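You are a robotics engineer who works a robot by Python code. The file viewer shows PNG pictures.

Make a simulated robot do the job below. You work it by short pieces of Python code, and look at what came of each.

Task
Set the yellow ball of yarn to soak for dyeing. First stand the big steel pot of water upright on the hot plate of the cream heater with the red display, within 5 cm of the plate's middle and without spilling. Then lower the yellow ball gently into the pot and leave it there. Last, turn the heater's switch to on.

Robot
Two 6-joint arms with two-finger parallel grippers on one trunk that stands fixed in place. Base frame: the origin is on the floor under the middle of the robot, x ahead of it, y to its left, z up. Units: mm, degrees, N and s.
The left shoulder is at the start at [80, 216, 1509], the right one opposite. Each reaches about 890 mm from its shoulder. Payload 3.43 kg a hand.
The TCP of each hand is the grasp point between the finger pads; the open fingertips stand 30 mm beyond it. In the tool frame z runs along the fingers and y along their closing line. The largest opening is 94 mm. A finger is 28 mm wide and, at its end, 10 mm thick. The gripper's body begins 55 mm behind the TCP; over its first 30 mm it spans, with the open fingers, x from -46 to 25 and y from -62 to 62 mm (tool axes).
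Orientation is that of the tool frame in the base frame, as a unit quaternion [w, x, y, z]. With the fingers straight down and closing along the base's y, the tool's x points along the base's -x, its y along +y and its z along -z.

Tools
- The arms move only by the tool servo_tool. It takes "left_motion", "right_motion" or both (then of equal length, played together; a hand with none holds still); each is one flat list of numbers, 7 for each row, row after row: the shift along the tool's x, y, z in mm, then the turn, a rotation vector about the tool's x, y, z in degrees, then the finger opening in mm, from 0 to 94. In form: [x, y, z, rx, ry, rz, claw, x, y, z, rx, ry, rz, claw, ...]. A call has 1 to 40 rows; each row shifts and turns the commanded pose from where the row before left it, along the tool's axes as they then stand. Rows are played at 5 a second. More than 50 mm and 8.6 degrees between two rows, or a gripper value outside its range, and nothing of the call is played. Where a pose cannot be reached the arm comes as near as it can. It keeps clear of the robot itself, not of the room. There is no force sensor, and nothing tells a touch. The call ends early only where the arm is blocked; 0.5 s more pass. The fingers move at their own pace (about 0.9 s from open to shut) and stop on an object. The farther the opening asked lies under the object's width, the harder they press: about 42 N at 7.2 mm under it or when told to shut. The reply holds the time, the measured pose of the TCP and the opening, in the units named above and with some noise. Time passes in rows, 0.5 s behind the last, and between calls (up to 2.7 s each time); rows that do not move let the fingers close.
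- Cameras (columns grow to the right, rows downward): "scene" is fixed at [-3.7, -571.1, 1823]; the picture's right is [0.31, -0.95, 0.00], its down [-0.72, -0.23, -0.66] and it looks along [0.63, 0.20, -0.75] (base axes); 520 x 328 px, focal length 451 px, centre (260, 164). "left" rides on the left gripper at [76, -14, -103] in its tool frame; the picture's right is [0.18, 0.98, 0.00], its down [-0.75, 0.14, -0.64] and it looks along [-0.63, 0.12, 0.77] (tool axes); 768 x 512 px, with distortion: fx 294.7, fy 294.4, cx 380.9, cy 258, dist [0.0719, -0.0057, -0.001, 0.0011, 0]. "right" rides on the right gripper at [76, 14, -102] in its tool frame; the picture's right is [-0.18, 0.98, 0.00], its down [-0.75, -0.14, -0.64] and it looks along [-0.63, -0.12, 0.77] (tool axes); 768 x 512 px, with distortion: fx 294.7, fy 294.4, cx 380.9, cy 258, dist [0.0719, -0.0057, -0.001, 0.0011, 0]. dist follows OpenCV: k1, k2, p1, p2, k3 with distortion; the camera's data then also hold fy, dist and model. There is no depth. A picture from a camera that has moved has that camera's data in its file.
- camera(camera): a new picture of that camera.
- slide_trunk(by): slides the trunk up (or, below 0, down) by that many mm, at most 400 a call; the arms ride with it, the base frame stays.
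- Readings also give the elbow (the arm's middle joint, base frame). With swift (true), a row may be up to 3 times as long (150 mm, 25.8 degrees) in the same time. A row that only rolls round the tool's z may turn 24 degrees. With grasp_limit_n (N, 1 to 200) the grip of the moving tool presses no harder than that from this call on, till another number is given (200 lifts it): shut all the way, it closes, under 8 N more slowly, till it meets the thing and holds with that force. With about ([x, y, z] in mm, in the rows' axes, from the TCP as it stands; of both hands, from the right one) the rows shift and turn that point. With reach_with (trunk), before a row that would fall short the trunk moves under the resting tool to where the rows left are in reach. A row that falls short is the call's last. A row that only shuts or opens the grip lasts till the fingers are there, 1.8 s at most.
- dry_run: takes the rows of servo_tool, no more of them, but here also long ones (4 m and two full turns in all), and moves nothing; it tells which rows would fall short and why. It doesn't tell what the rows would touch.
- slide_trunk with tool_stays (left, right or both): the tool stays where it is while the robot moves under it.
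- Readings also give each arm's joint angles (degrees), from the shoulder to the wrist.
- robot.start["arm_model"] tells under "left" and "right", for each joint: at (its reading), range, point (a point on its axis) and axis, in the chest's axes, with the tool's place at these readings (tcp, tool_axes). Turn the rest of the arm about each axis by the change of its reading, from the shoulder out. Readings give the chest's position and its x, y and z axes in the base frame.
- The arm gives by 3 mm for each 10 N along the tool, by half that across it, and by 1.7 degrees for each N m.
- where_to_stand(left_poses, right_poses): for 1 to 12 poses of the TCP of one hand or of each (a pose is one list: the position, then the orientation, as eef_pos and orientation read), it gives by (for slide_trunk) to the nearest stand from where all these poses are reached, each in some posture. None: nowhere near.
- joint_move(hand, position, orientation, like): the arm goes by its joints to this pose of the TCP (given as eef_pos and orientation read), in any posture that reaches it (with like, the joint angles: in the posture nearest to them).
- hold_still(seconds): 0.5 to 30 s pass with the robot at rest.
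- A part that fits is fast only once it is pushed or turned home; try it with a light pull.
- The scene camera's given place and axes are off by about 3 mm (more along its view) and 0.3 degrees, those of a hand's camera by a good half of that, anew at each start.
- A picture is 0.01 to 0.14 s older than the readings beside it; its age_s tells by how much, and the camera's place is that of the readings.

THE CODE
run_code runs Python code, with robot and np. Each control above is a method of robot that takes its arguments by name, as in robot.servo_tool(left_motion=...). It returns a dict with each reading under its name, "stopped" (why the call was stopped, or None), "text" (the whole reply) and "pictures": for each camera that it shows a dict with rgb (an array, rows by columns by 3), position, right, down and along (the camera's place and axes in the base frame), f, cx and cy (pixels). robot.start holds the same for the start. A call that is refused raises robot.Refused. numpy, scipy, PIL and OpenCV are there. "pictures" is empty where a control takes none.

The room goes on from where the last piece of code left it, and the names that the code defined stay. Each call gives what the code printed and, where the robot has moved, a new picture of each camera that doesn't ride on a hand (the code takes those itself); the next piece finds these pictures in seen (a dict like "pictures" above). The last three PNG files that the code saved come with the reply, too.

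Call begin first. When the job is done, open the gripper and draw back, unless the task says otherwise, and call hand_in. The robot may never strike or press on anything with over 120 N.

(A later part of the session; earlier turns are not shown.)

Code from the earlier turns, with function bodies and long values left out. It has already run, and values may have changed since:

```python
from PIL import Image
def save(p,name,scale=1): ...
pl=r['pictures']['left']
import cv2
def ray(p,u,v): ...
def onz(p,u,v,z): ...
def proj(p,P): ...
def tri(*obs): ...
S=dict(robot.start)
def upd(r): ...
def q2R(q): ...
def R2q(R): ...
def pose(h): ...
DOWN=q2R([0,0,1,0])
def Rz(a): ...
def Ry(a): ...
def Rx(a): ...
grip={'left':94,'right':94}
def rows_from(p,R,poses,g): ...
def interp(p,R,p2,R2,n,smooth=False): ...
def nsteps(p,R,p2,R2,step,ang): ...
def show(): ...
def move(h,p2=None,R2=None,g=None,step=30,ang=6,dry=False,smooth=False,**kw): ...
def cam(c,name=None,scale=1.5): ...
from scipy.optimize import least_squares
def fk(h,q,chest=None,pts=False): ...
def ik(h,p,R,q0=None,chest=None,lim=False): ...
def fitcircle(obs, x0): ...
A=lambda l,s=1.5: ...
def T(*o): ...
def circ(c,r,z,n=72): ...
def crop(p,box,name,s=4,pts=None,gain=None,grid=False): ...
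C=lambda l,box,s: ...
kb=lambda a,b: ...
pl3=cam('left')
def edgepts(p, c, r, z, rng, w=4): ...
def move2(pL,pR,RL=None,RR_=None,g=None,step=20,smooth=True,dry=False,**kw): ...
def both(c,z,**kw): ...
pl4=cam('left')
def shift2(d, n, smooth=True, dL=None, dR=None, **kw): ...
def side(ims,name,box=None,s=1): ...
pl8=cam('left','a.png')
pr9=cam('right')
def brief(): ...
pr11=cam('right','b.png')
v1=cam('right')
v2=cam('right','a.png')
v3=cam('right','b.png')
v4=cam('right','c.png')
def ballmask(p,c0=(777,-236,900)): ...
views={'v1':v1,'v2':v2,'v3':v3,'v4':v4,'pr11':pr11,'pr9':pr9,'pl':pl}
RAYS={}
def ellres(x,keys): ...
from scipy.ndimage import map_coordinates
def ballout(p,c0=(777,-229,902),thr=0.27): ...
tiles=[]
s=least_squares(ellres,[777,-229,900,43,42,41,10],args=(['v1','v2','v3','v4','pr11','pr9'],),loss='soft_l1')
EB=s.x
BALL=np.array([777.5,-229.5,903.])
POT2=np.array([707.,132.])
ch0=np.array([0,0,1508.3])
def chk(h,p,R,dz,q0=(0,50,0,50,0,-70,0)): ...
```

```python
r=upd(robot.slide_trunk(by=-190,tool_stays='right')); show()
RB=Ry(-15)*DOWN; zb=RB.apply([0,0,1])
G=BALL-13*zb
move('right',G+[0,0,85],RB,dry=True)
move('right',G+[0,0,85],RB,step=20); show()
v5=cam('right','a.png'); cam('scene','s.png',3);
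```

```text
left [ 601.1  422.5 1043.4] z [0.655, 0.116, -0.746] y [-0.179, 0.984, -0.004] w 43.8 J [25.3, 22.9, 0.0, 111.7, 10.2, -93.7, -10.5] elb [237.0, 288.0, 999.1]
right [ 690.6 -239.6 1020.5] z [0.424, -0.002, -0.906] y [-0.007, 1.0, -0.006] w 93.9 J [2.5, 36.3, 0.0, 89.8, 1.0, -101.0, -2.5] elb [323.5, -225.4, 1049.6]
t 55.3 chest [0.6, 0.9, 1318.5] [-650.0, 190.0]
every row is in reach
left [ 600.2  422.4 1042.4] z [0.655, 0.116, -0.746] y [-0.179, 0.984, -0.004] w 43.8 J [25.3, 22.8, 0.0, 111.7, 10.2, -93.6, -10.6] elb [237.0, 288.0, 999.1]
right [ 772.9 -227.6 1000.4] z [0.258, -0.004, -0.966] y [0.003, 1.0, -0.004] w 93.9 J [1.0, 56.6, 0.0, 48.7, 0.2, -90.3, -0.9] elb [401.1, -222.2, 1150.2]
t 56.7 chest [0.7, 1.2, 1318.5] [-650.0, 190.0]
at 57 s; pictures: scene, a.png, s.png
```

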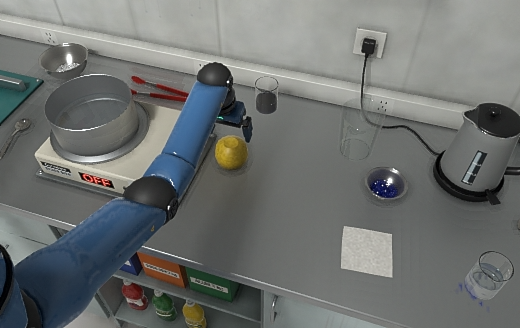

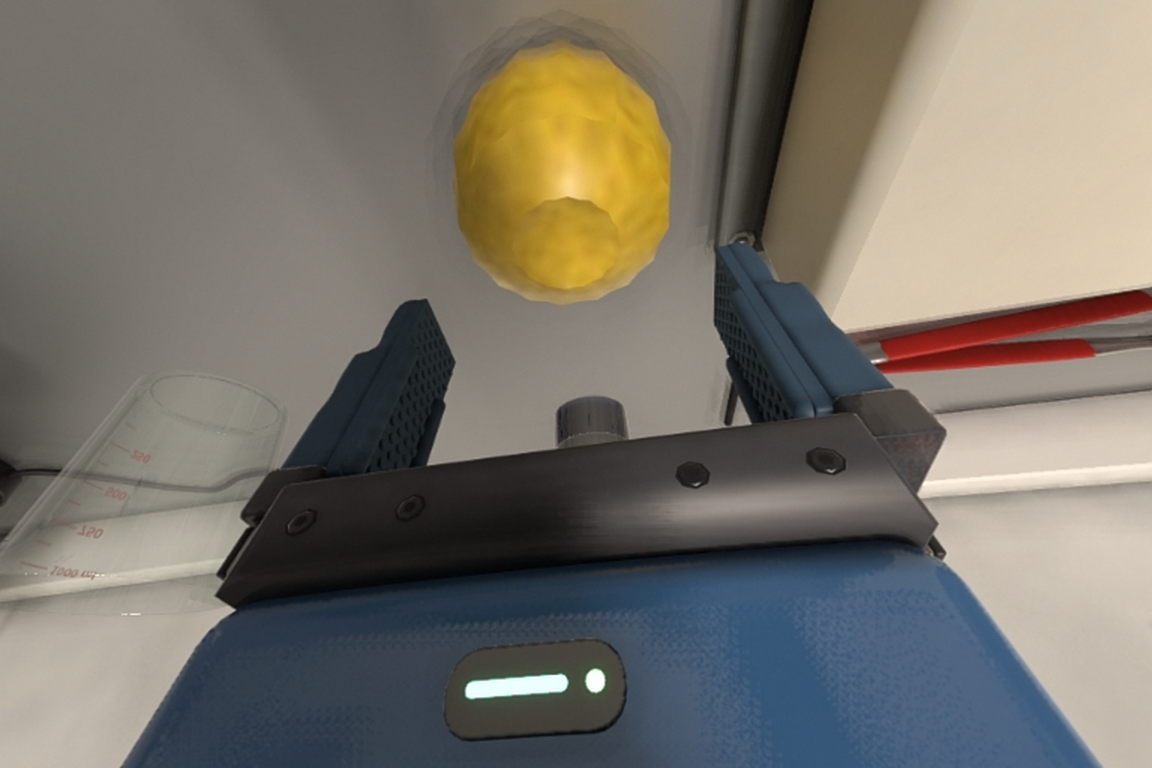

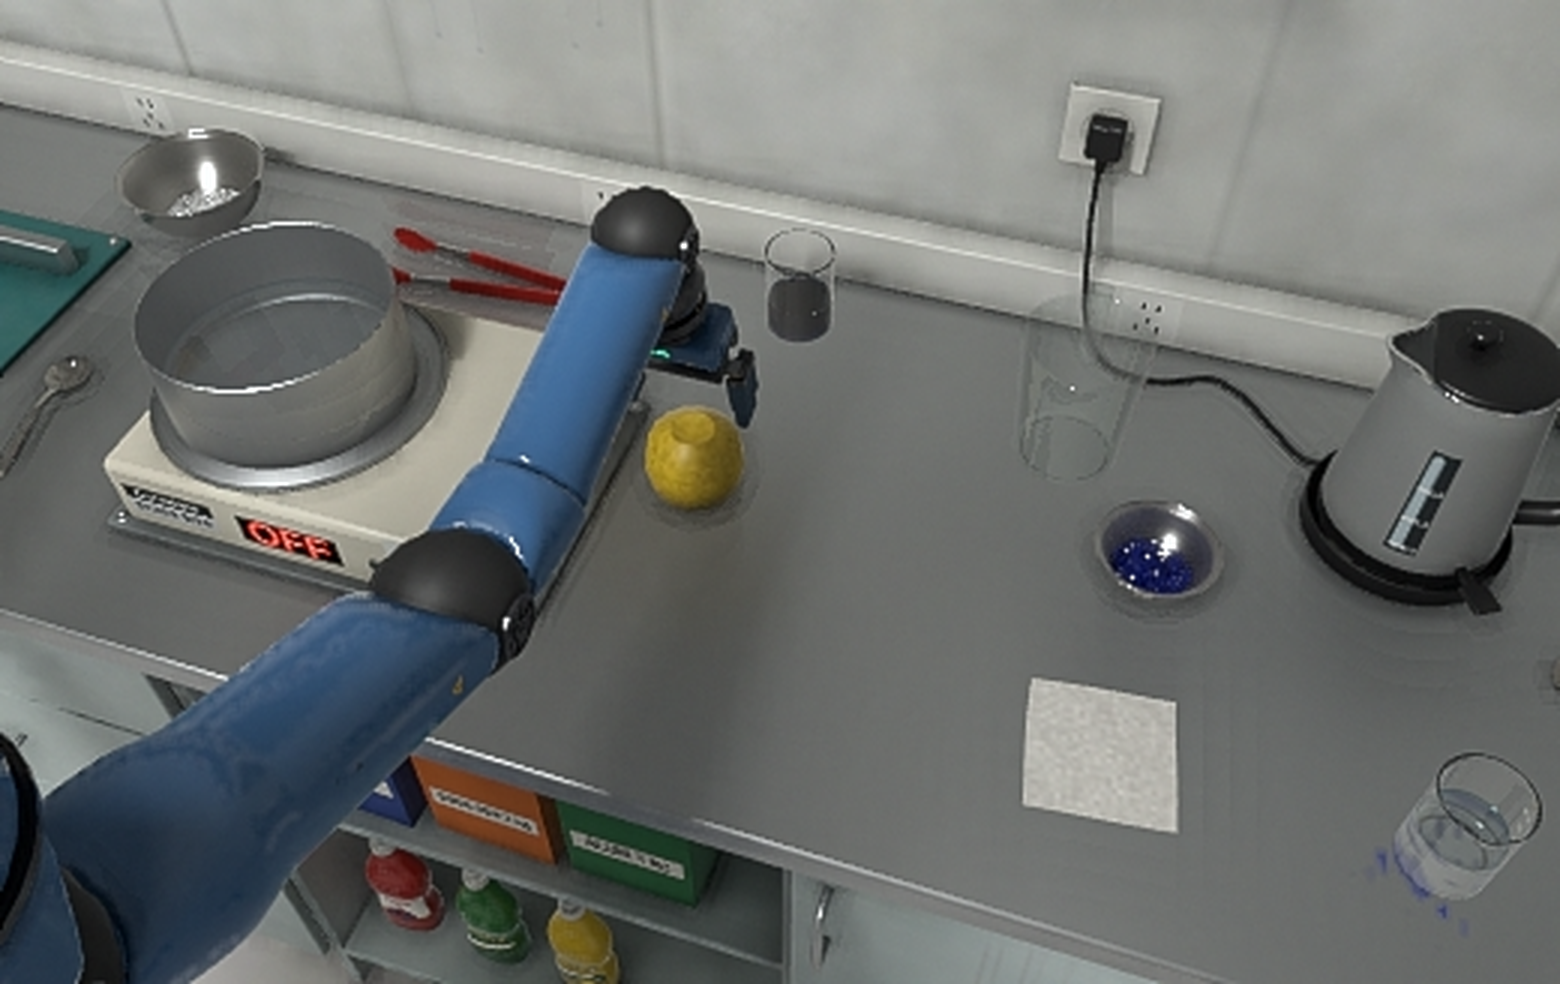

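```python
def totool(h,P):
    p,R=pose(h); return R.inv().apply(np.array(P)-p)
def ontoolz(h,pic,u,v,z):
    p,R=pose(h); o,d=ray(pic,u,v); o=R.inv().apply(o-p); d=R.inv().apply(d); return o+d*(z-o[2])/d[2]
for uv in A([(427,300),(455,363),(717,247),(714,320)]): print(ontoolz('right',v5,*uv,30))
def ballrel(pic,c0):
    c=ballout(pic,c0,0.3); o=pic['position']; D=np.array([ray(pic,u,v)[1] for u,v in c]); w=np.array(c0)-o
    P=o+D*(D@w)[:,None]; Q=totool('right',P)
    print('tool y',Q[:,1].min().round(1),Q[:,1].max().round(1),'base y',P[:,1].min().round(1),P[:,1].max().round(1),'centre in tool',totool('right',c0))
    return c
ballrel(v5,BALL)
move('right',G+[0,0,45],RB,step=12); show()
v6=cam('right'); c=ballrel(v6,BALL)
crop(v6,(220,40,560,300),'a.png',4)
```

```text
[ 14.  -46.1  30. ]
[-12.4 -46.3  30. ]
[14.4 47.6 30. ]
[-11.6  47.3  30. ]
tool y -43.6 44.2 base y -271.5 -183.7 centre in tool [20.7 -1.5 95.3]
left [ 600.1  422.3 1042.6] z [0.655, 0.116, -0.746] y [-0.179, 0.984, -0.004] w 43.8 J [25.3, 22.8, 0.0, 111.7, 10.2, -93.6, -10.6] elb [237.0, 288.0, 999.1]
right [ 775.  -228.7  959.3] z [0.26, 0.005, -0.966] y [0.003, 1.0, 0.006] w 93.9 J [1.3, 56.1, 0.0, 42.4, 0.7, -83.5, -1.1] elb [401.6, -220.5, 1148.3]
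t 57.9 chest [0.6, 1.0, 1318.5] [-650.0, 190.0]
tool y -42.0 44.2 base y -270.5 -184.1 centre in tool [12.2 -1.2 55. ]
at 58 s; pictures: scene, a.png
```

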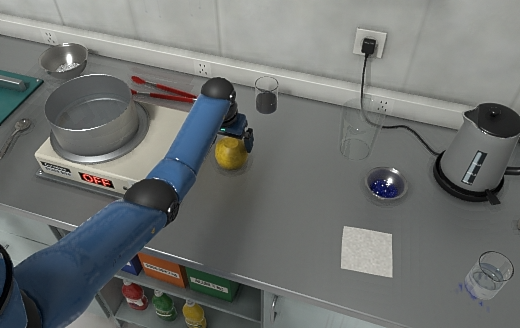

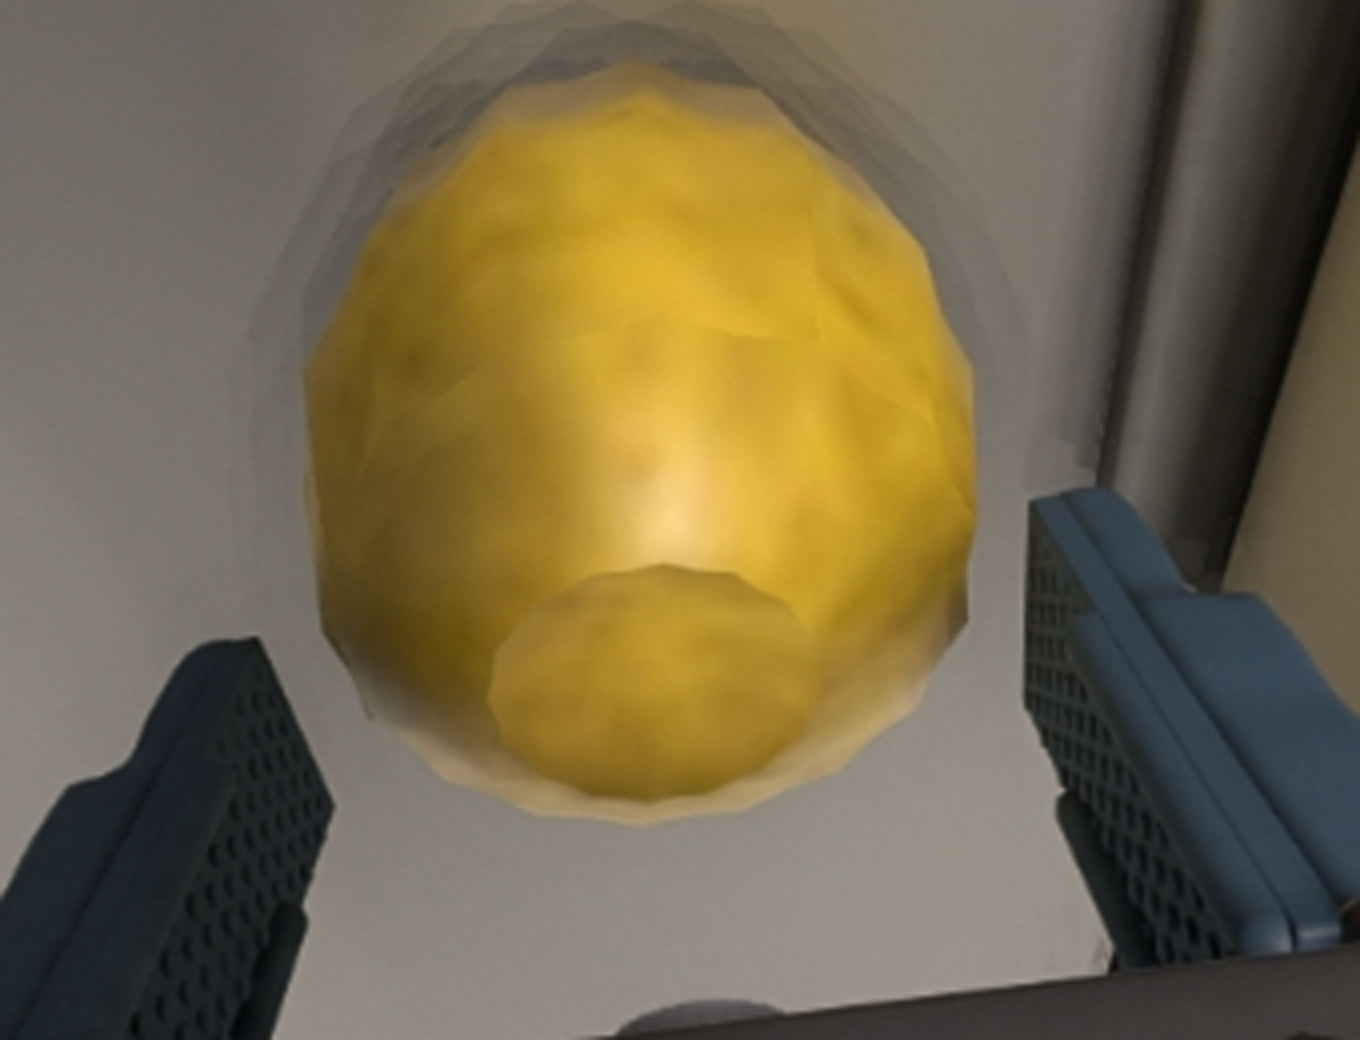

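```python
def rel(h,d,n=1,g=None,smooth=False,**kw):
    if g is not None: grip[h]=g
    p,R=pose(h); v=R.inv().apply(np.array(d,float)); t=np.arange(n+1)/n
    if smooth: t=0.5-0.5*np.cos(np.pi*t)
    rows=[]
    for k in np.diff(t): rows+=list(v*k)+[0,0,0,grip[h]]
    return upd(robot.servo_tool(**{h+'_motion':[float(x) for x in rows]},**kw))
o,d1=ray(v6,*C((635,62),(220,40),4)); _,d2=ray(v6,*C((640,825),(220,40),4)); d=(d1+d2)/np.linalg.norm(d1+d2)
print('centre at z903',o+d*(903-o[2])/d[2],'half angle',np.degrees(np.arccos(d@d1)),'dist if r=43',43/np.sin(np.arccos(d@d1)),o+d*43/np.sin(np.arccos(d@d1)))
rel('right',[0,0.5,-22],4); show(); v7=cam('right')
crop(v7,(220,40,560,330),'a.png',3)
```

```text
centre at z903 [ 774.  -227.6  903. ] half angle 15.677232608526978 dist if r=43 159.13084437609936 [ 768.3 -226.9  910.8]
left [ 600.1  422.2 1042.5] z [0.656, 0.114, -0.746] y [-0.177, 0.984, -0.006] w 43.8 J [25.3, 22.8, 0.0, 111.7, 10.2, -93.6, -10.6] elb [237.0, 288.0, 999.1]
right [ 776.5 -229.   938.5] z [0.258, 0.003, -0.966] y [0.003, 1.0, 0.004] w 93.9 J [1.4, 56.6, 0.0, 37.6, 0.8, -79.2, -1.2] elb [403.7, -222.7, 1151.5]
t 59.1 chest [0.6, 0.9, 1318.5] [-650.0, 190.0]
at 59 s; pictures: scene, a.png
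```

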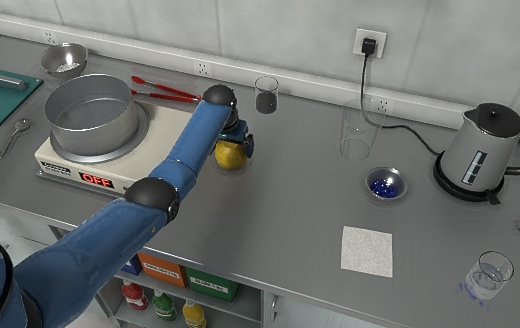

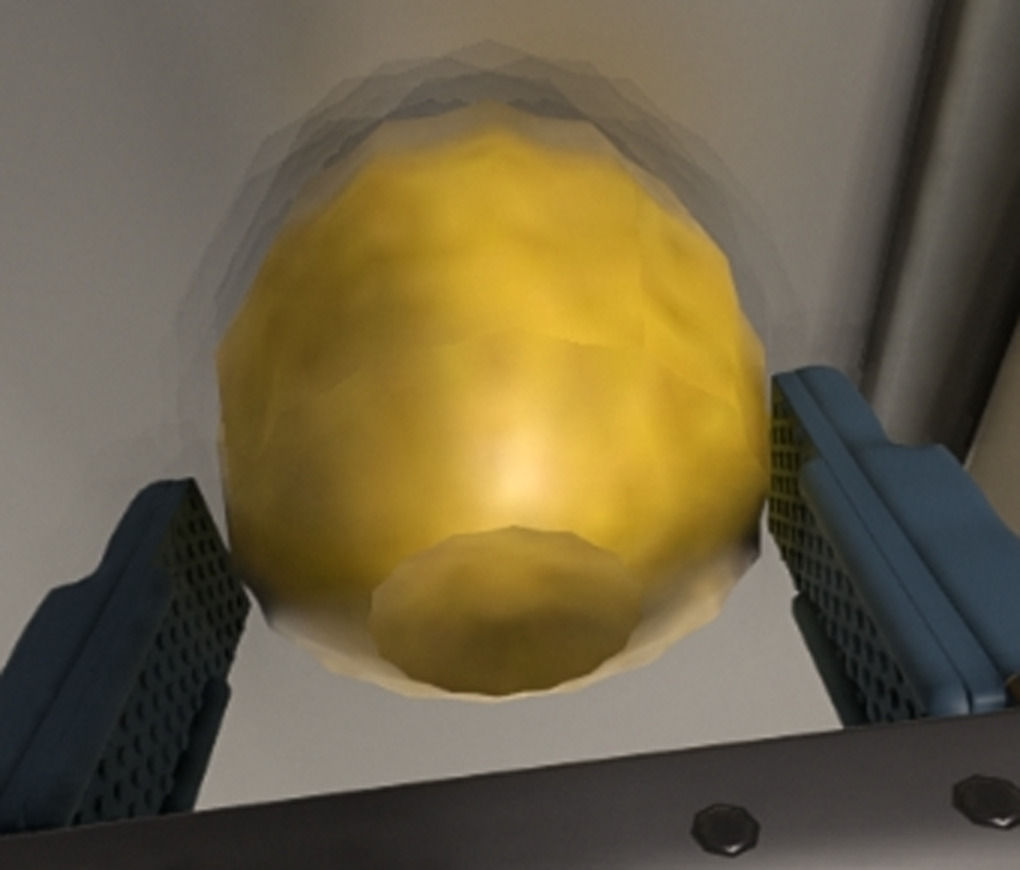

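```python
rel('right',[-4,0,-23],5); show(); v8=cam('right')
rel('right',[0,0,0],1,g=70,grasp_limit_n=15); rel('right',[0,0,0],2); show(); v9=cam('right')
GZ=pose('right')[0].copy()
rel('right',[0,0,35],5,smooth=True); show(); v10=cam('right')
side([v8,v9,v10],'a.png',(220,40,560,330),1.5)
crop(cam('scene'),(150,80,320,220),'s.png',6)
```

```text
left [ 600.   422.3 1042.6] z [0.655, 0.116, -0.746] y [-0.179, 0.984, -0.004] w 43.8 J [25.3, 22.8, 0.0, 111.7, 10.2, -93.6, -10.6] elb [237.0, 288.0, 999.1]
right [ 771.3 -230.3  914.8] z [0.258, 0.005, -0.966] y [0.003, 1.0, 0.006] w 93.9 J [1.4, 55.2, 0.0, 36.0, 0.8, -76.3, -1.3] elb [397.0, -223.7, 1141.5]
t 60.4 chest [0.5, 1.0, 1318.5] [-650.0, 190.0]
left [ 599.8  422.3 1042.7] z [0.655, 0.116, -0.746] y [-0.179, 0.984, -0.004] w 43.8 J [25.3, 22.8, 0.0, 111.7, 10.2, -93.6, -10.6] elb [237.0, 288.0, 999.1]
right [ 769.4 -230.   915.6] z [0.262, 0.009, -0.965] y [0.003, 1.0, 0.01] w 70.7 J [1.5, 54.9, 0.0, 36.6, 0.9, -76.3, -1.3] elb [398.6, -224.7, 1141.6]
t 63.8 chest [0.2, 1.0, 1318.5] [-650.0, 190.0]
left [ 600.1  422.2 1042.5] z [0.656, 0.114, -0.746] y [-0.177, 0.984, -0.006] w 43.8 J [25.3, 22.8, 0.0, 111.7, 10.2, -93.6, -10.6] elb [237.0, 288.0, 999.1]
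right [ 771.8 -230.6  949.6] z [0.262, 0.009, -0.965] y [0.003, 1.0, 0.01] w 70.8 J [1.5, 54.9, 0.0, 43.0, 0.9, -82.7, -1.2] elb [398.6, -224.7, 1141.6]
t 65.1 chest [0.6, 0.9, 1318.5] [-650.0, 190.0]
at 65 s; pictures: scene, a.png, s.png
```

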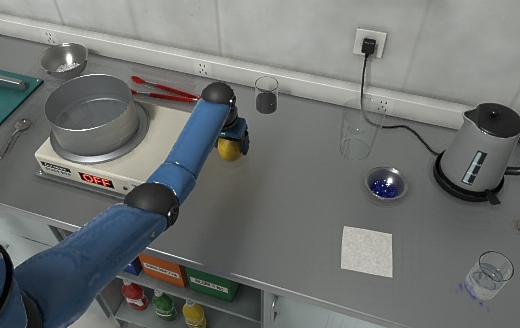

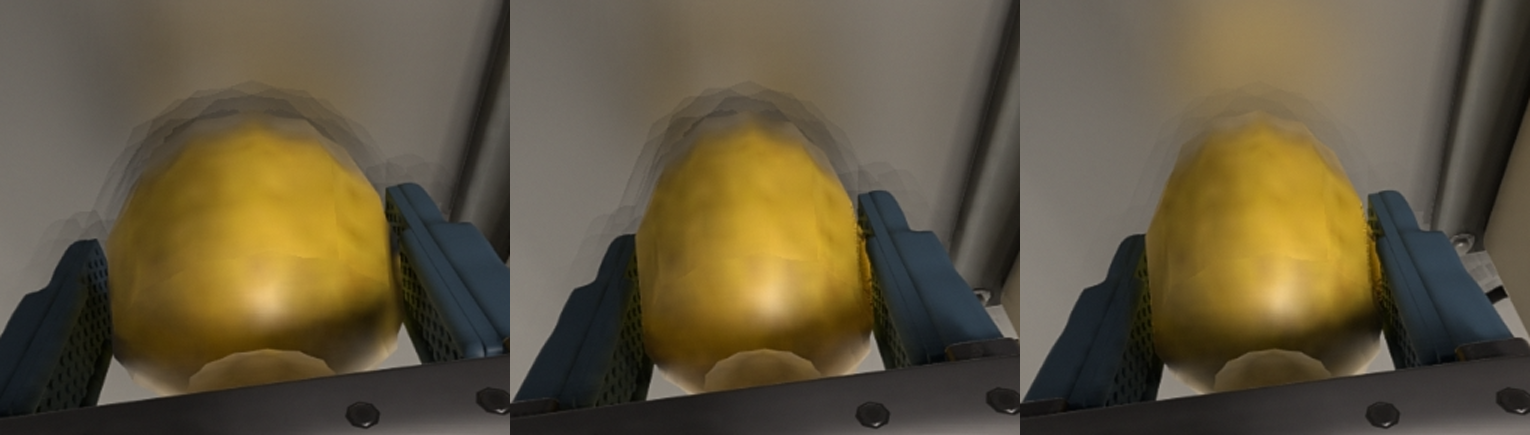

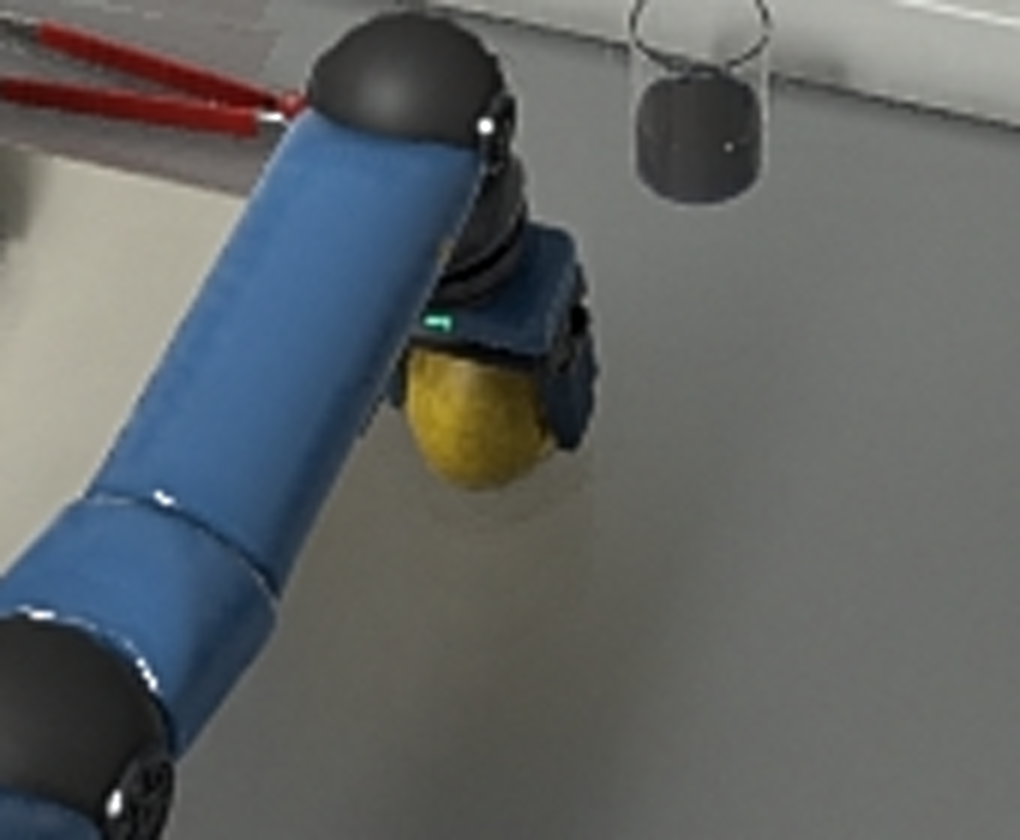

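```python
RB2=Rz(29)*RB; zb2=RB2.apply([0,0,1])
move('right',[775,-230,1140],RB,dry=True)
move('right',[775,-230,1140],RB,step=25,smooth=True); show()
OV=np.r_[POT2-[8,4],1140]
r=move('right',OV,RB2,dry=True)
if 'every row' in r['text']:
    move('right',OV,RB2,step=25,smooth=True); show()
v11=cam('right'); crop(v11,(0,0,768,400),'a.png',1.5,[circ(POT2,109.5,1052)])
s11=cam('scene'); crop(s11,(0,0,260,240),'s.png',4,[circ(POT2,109.5,1052)])
```

```text
every row is in reach
left [ 600.1  422.2 1042.5] z [0.656, 0.114, -0.746] y [-0.177, 0.984, -0.006] w 43.8 J [25.3, 22.8, 0.0, 111.7, 10.2, -93.6, -10.6] elb [237.0, 288.0, 999.1]
right [ 775.4 -227.7 1140.1] z [0.256, -0.001, -0.967] y [0.004, 1.0, 0.001] w 70.8 J [1.1, 67.1, 0.0, 52.8, 0.2, -104.9, -0.8] elb [431.2, -221.6, 1211.9]
t 68.0 chest [0.6, 0.9, 1318.5] [-650.0, 190.0]
every row is in reach
left [ 600.1  422.4 1042.5] z [0.655, 0.116, -0.746] y [-0.179, 0.984, -0.004] w 43.8 J [25.3, 22.8, 0.0, 111.7, 10.2, -93.6, -10.6] elb [237.0, 288.0, 999.1]
right [ 696.9  127.5 1138.8] z [0.228, 0.125, -0.966] y [-0.49, 0.872, -0.002] w 70.8 J [-29.2, 69.3, 0.0, 47.6, -0.1, -101.9, -0.3] elb [387.8, -46.3, 1227.5]
t 73.4 chest [0.6, 1.1, 1318.5] [-650.0, 190.0]
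at 73 s; pictures: scene, a.png, s.png
```

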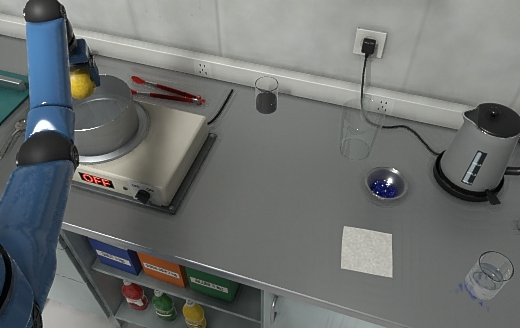

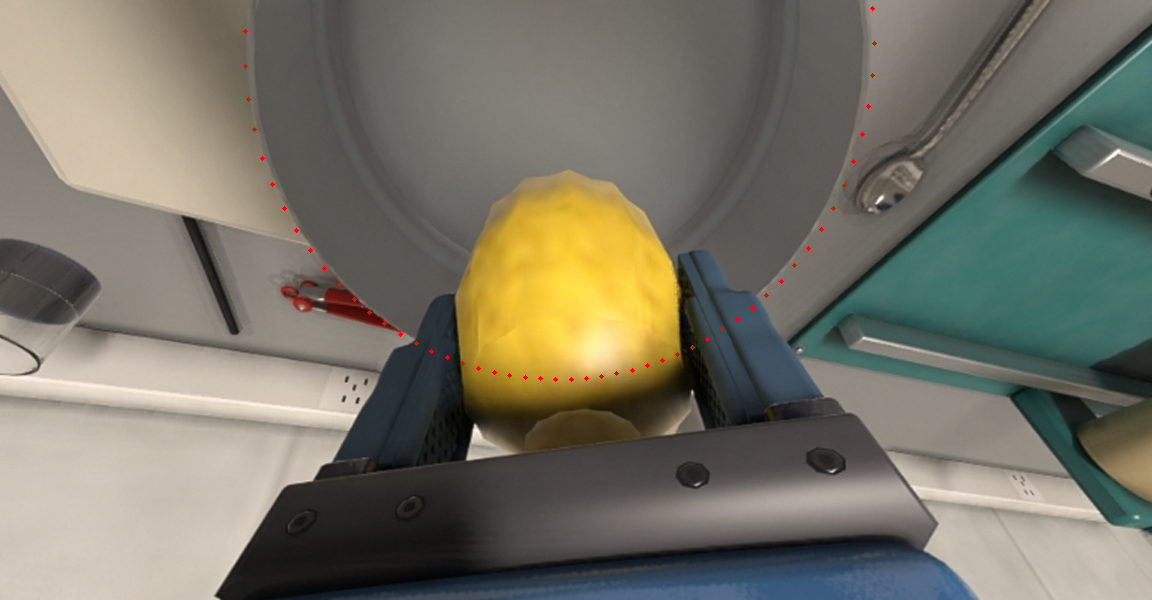

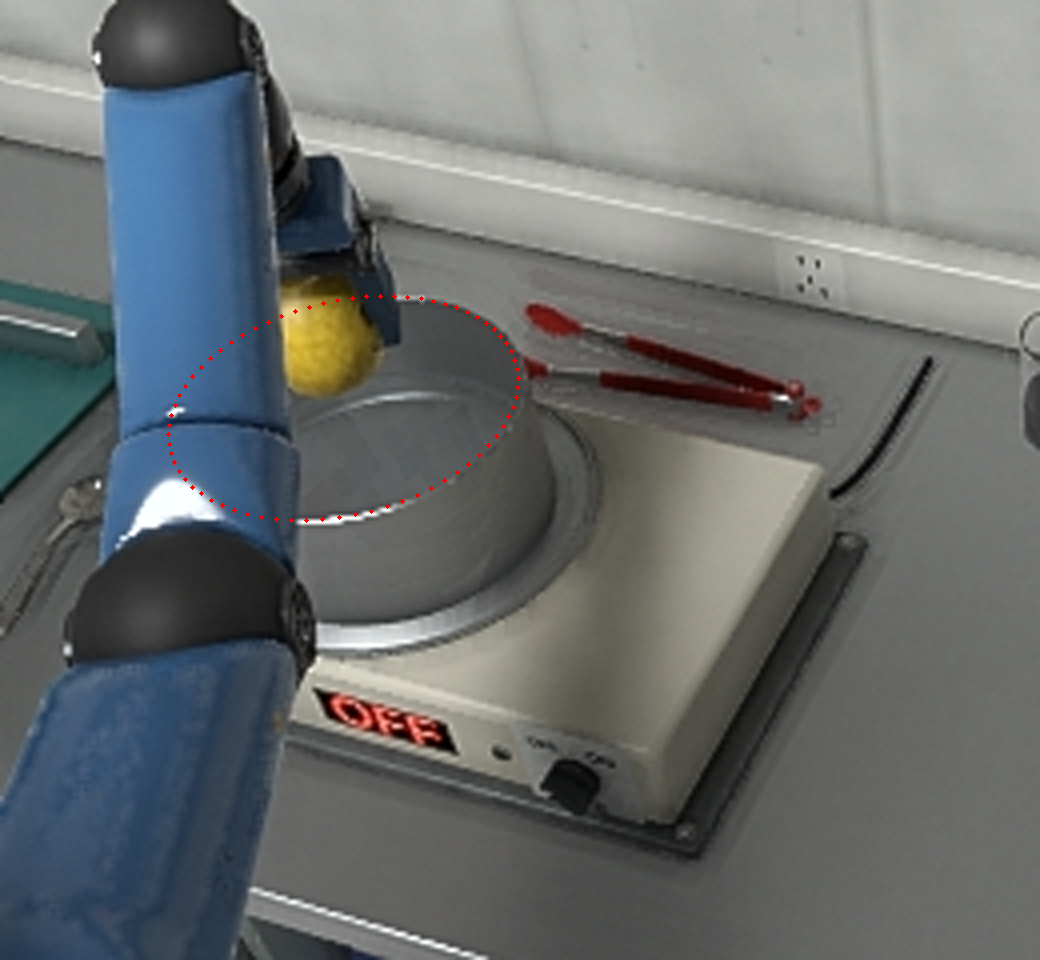

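```python
rel('right',[4,2,-105],16,smooth=True); show()
vv=[cam('right')]
for dz in (-8,-6,-4,-3):
    rel('right',[0,0,dz],2); print(S['right_eef_pos'],S['right_width'],S['chest position']); vv.append(cam('right'))
side([vv[0],vv[2],vv[3],vv[4]],'a.png',(250,20,520,330),1.5)
for p in vv:
    c=ballmask(p,pose('right')[0]+13*zb2); print(c[:,1].min().round(1),end=' ')
crop(cam('scene'),(0,0,260,240),'s.png',4)
```

```text
left [ 600.1  422.4 1042.4] z [0.655, 0.116, -0.746] y [-0.179, 0.984, -0.004] w 43.8 J [25.3, 22.8, 0.0, 111.7, 10.2, -93.6, -10.6] elb [237.0, 288.0, 999.1]
right [ 701.9  130.5 1032.8] z [0.228, 0.125, -0.966] y [-0.49, 0.872, -0.002] w 70.8 J [-29.1, 63.2, 0.0, 41.1, -0.1, -89.3, -0.3] elb [378.0, -47.6, 1189.1]
t 76.8 chest [0.6, 1.1, 1318.5] [-650.0, 190.0]
[701.7, 128.8, 1025.6] 70.8 [0.6, 1.1, 1318.5]
[699.8, 129.6, 1018.4] 70.8 [0.4, 1.1, 1318.5]
[701.2, 129.7, 1015.9] 70.8 [0.4, 1.1, 1318.5]
[699.4, 128.8, 1012.9] 70.8 [0.1, 0.9, 1318.5]
124.5 124.5 128.5 131.5 134.5
at 80 s; pictures: scene, a.png, s.png
```

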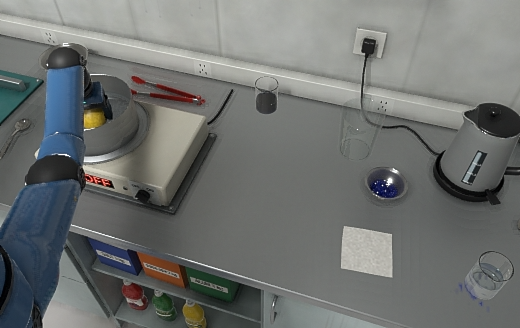

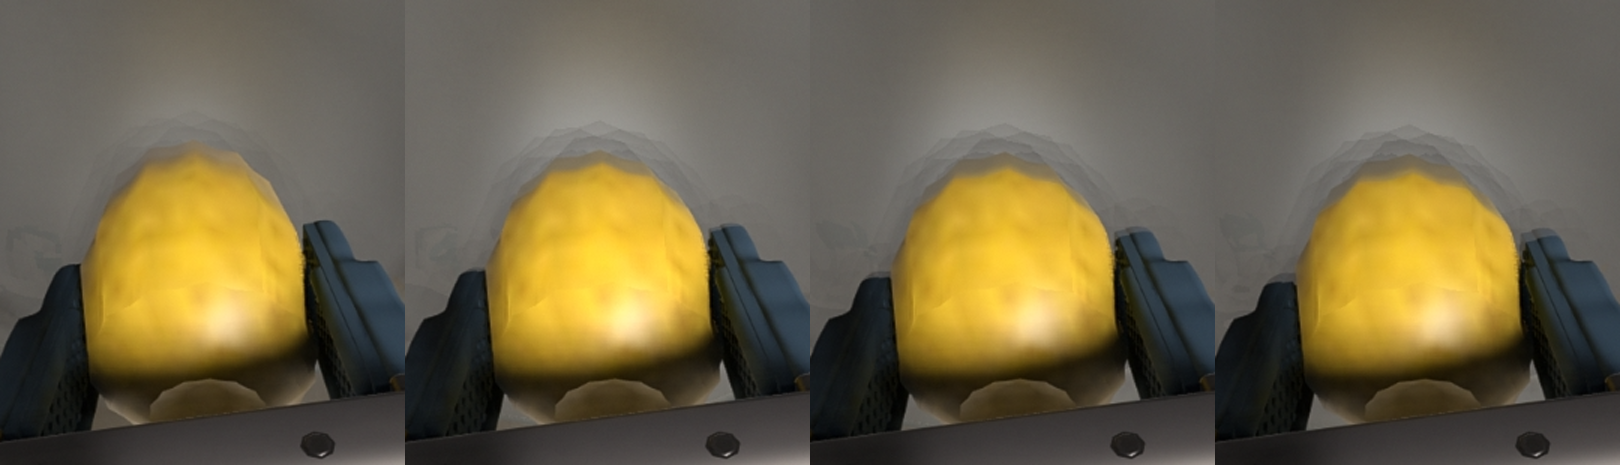

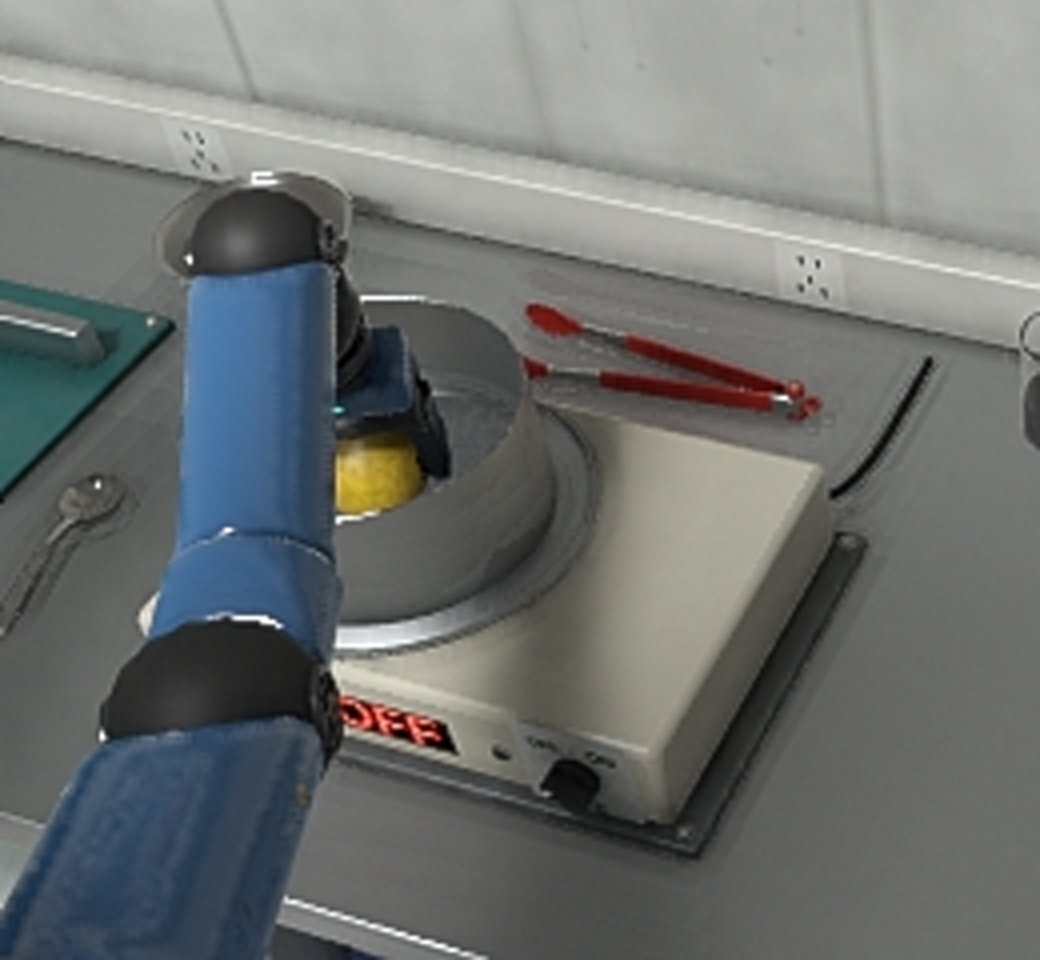

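```python
rel('right',[0,0,1.5],1)
for g in (78,86,94): rel('right',[0,0,0],1,g=g); print(S['right_width'],S['right_eef_pos'])
w1=cam('right')
rel('right',[0,0,40],8,smooth=True); w2=cam('right')
upd(robot.hold_still(seconds=1.0))
rel('right',[0,0,85],8,smooth=True); show(); w3=cam('right','b.png')
side([w1,w2,w3],'a.png',(200,0,560,330),1.5)
crop(cam('scene'),(0,0,260,240),'s.png',4)
```

```text
78.0 [700.0, 129.6, 1013.5]
86.2 [699.7, 129.8, 1014.7]
93.7 [700.3, 129.8, 1013.4]
left [ 600.   422.3 1042.5] z [0.655, 0.115, -0.746] y [-0.178, 0.984, -0.004] w 43.8 J [25.3, 22.8, 0.0, 111.7, 10.2, -93.6, -10.6] elb [237.0, 288.0, 999.1]
right [ 700.5  129.3 1139. ] z [0.226, 0.123, -0.966] y [-0.489, 0.872, -0.004] w 93.7 J [-29.1, 70.6, 0.0, 44.9, -0.1, -100.6, -0.3] elb [390.4, -45.1, 1233.2]
t 87.4 chest [0.5, 1.0, 1318.5] [-650.0, 190.0]
at 87 s; pictures: scene, b.png, a.png, s.png
```

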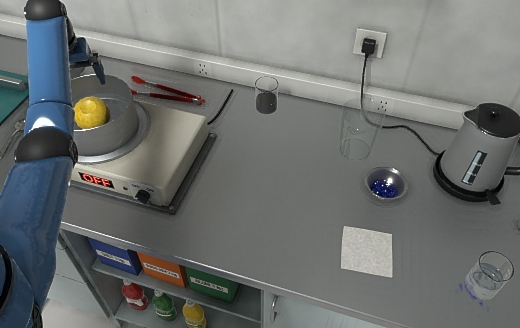

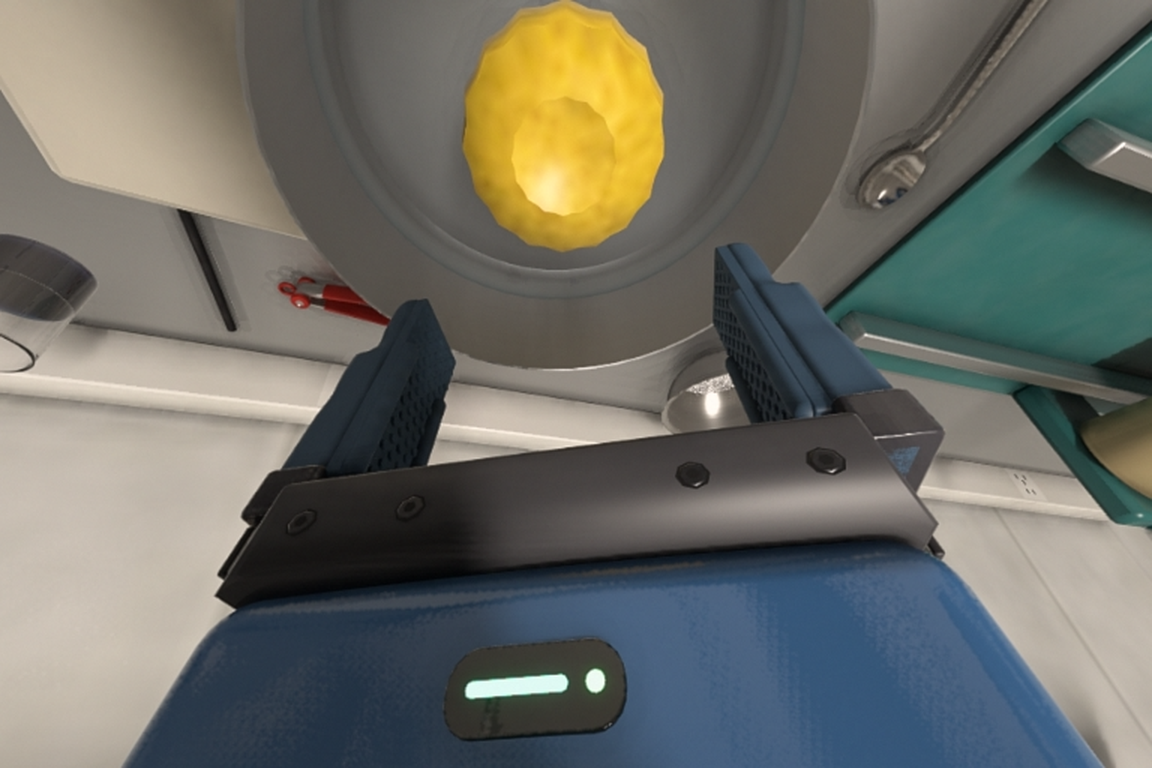

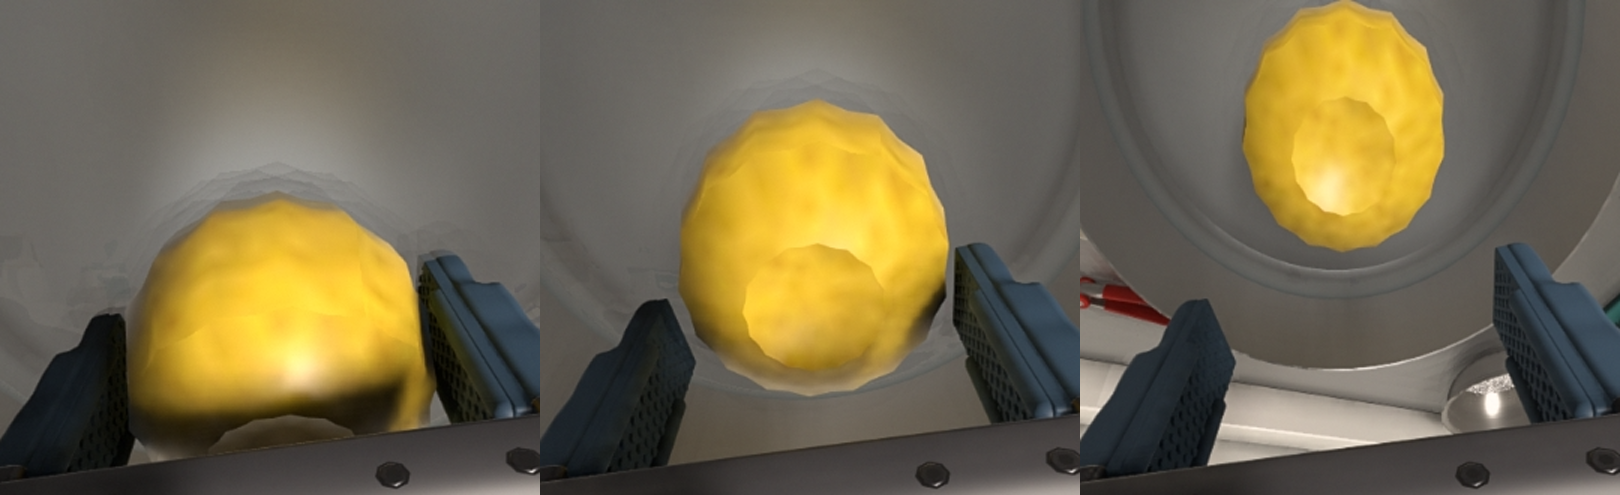

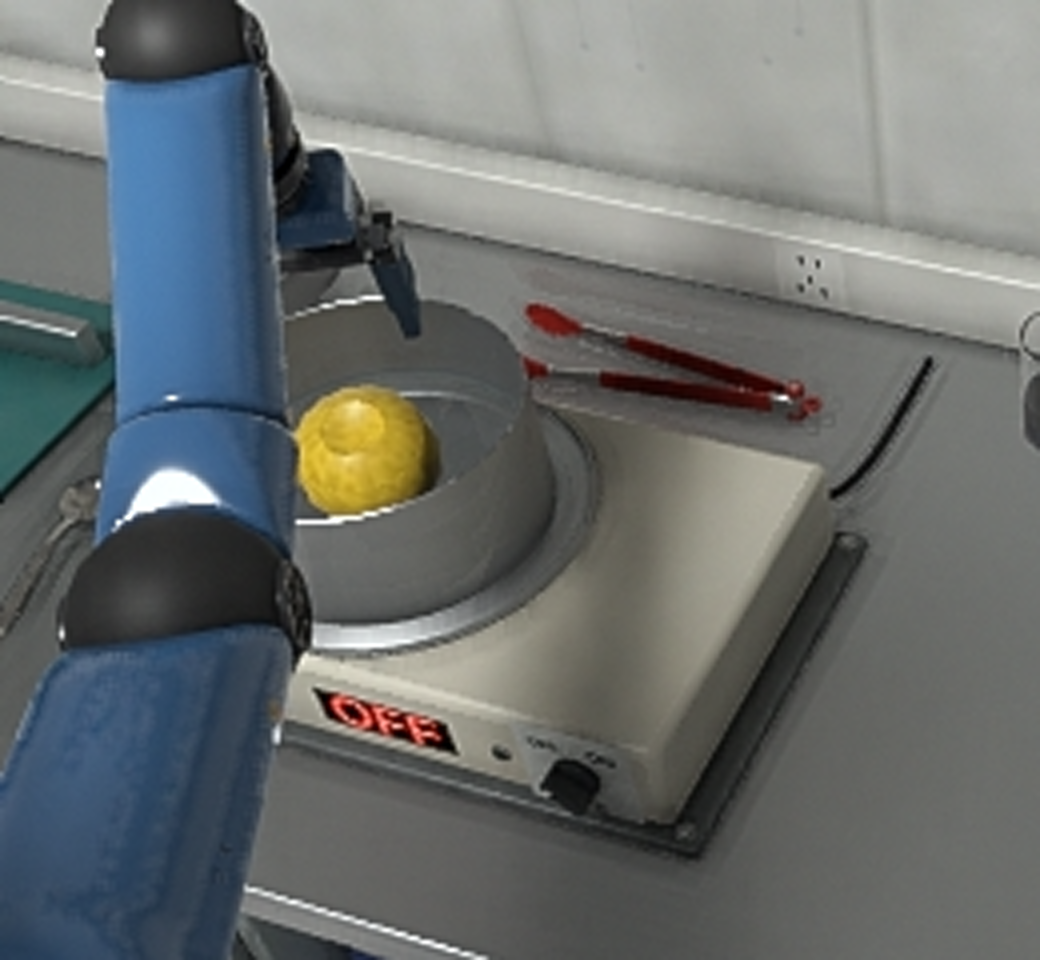

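```python
RQ=Ry(-40)*DOWN
r=move('right',[680,-250,1150],RQ,dry=True)
if 'every row' in r['text']: move('right',[680,-250,1150],RQ)
show()
KC=np.array([555,-70,908.])
boxes={}
for nm,p,s in(('a',pl3,10),('b',pl4,6),('c',pl8,10)):
    u,v=proj(p,KC)[0].astype(int); w=int(500/s); boxes[nm]=(u-w,max(0,v-w),u+w,max(0,v-w)+2*w); print(nm,boxes[nm])
    crop(p,boxes[nm],nm+'.png',s,gain=(0,170))
```

```text
every row is in reach
left [ 599.8  421.9 1042.8] z [0.656, 0.115, -0.746] y [-0.176, 0.984, -0.003] w 43.8 J [25.3, 22.8, 0.0, 111.7, 10.2, -93.6, -10.6] elb [237.0, 288.0, 999.1]
right [ 677.8 -251.  1147.1] z [0.647, 0.004, -0.762] y [-0.006, 1.0, -0.0] w 93.7 J [4.3, 39.3, 0.0, 106.7, 3.0, -105.7, -2.8] elb [335.6, -235.0, 1060.5]
t 90.4 chest [0.3, 0.5, 1318.5] [-650.0, 190.0]
a (np.int64(483), np.int64(65), np.int64(583), np.int64(165))
b (np.int64(506), np.int64(152), np.int64(672), np.int64(318))
c (np.int64(505), np.int64(24), np.int64(605), np.int64(124))
at 90 s; pictures: scene, a.png, b.png, c.png
```

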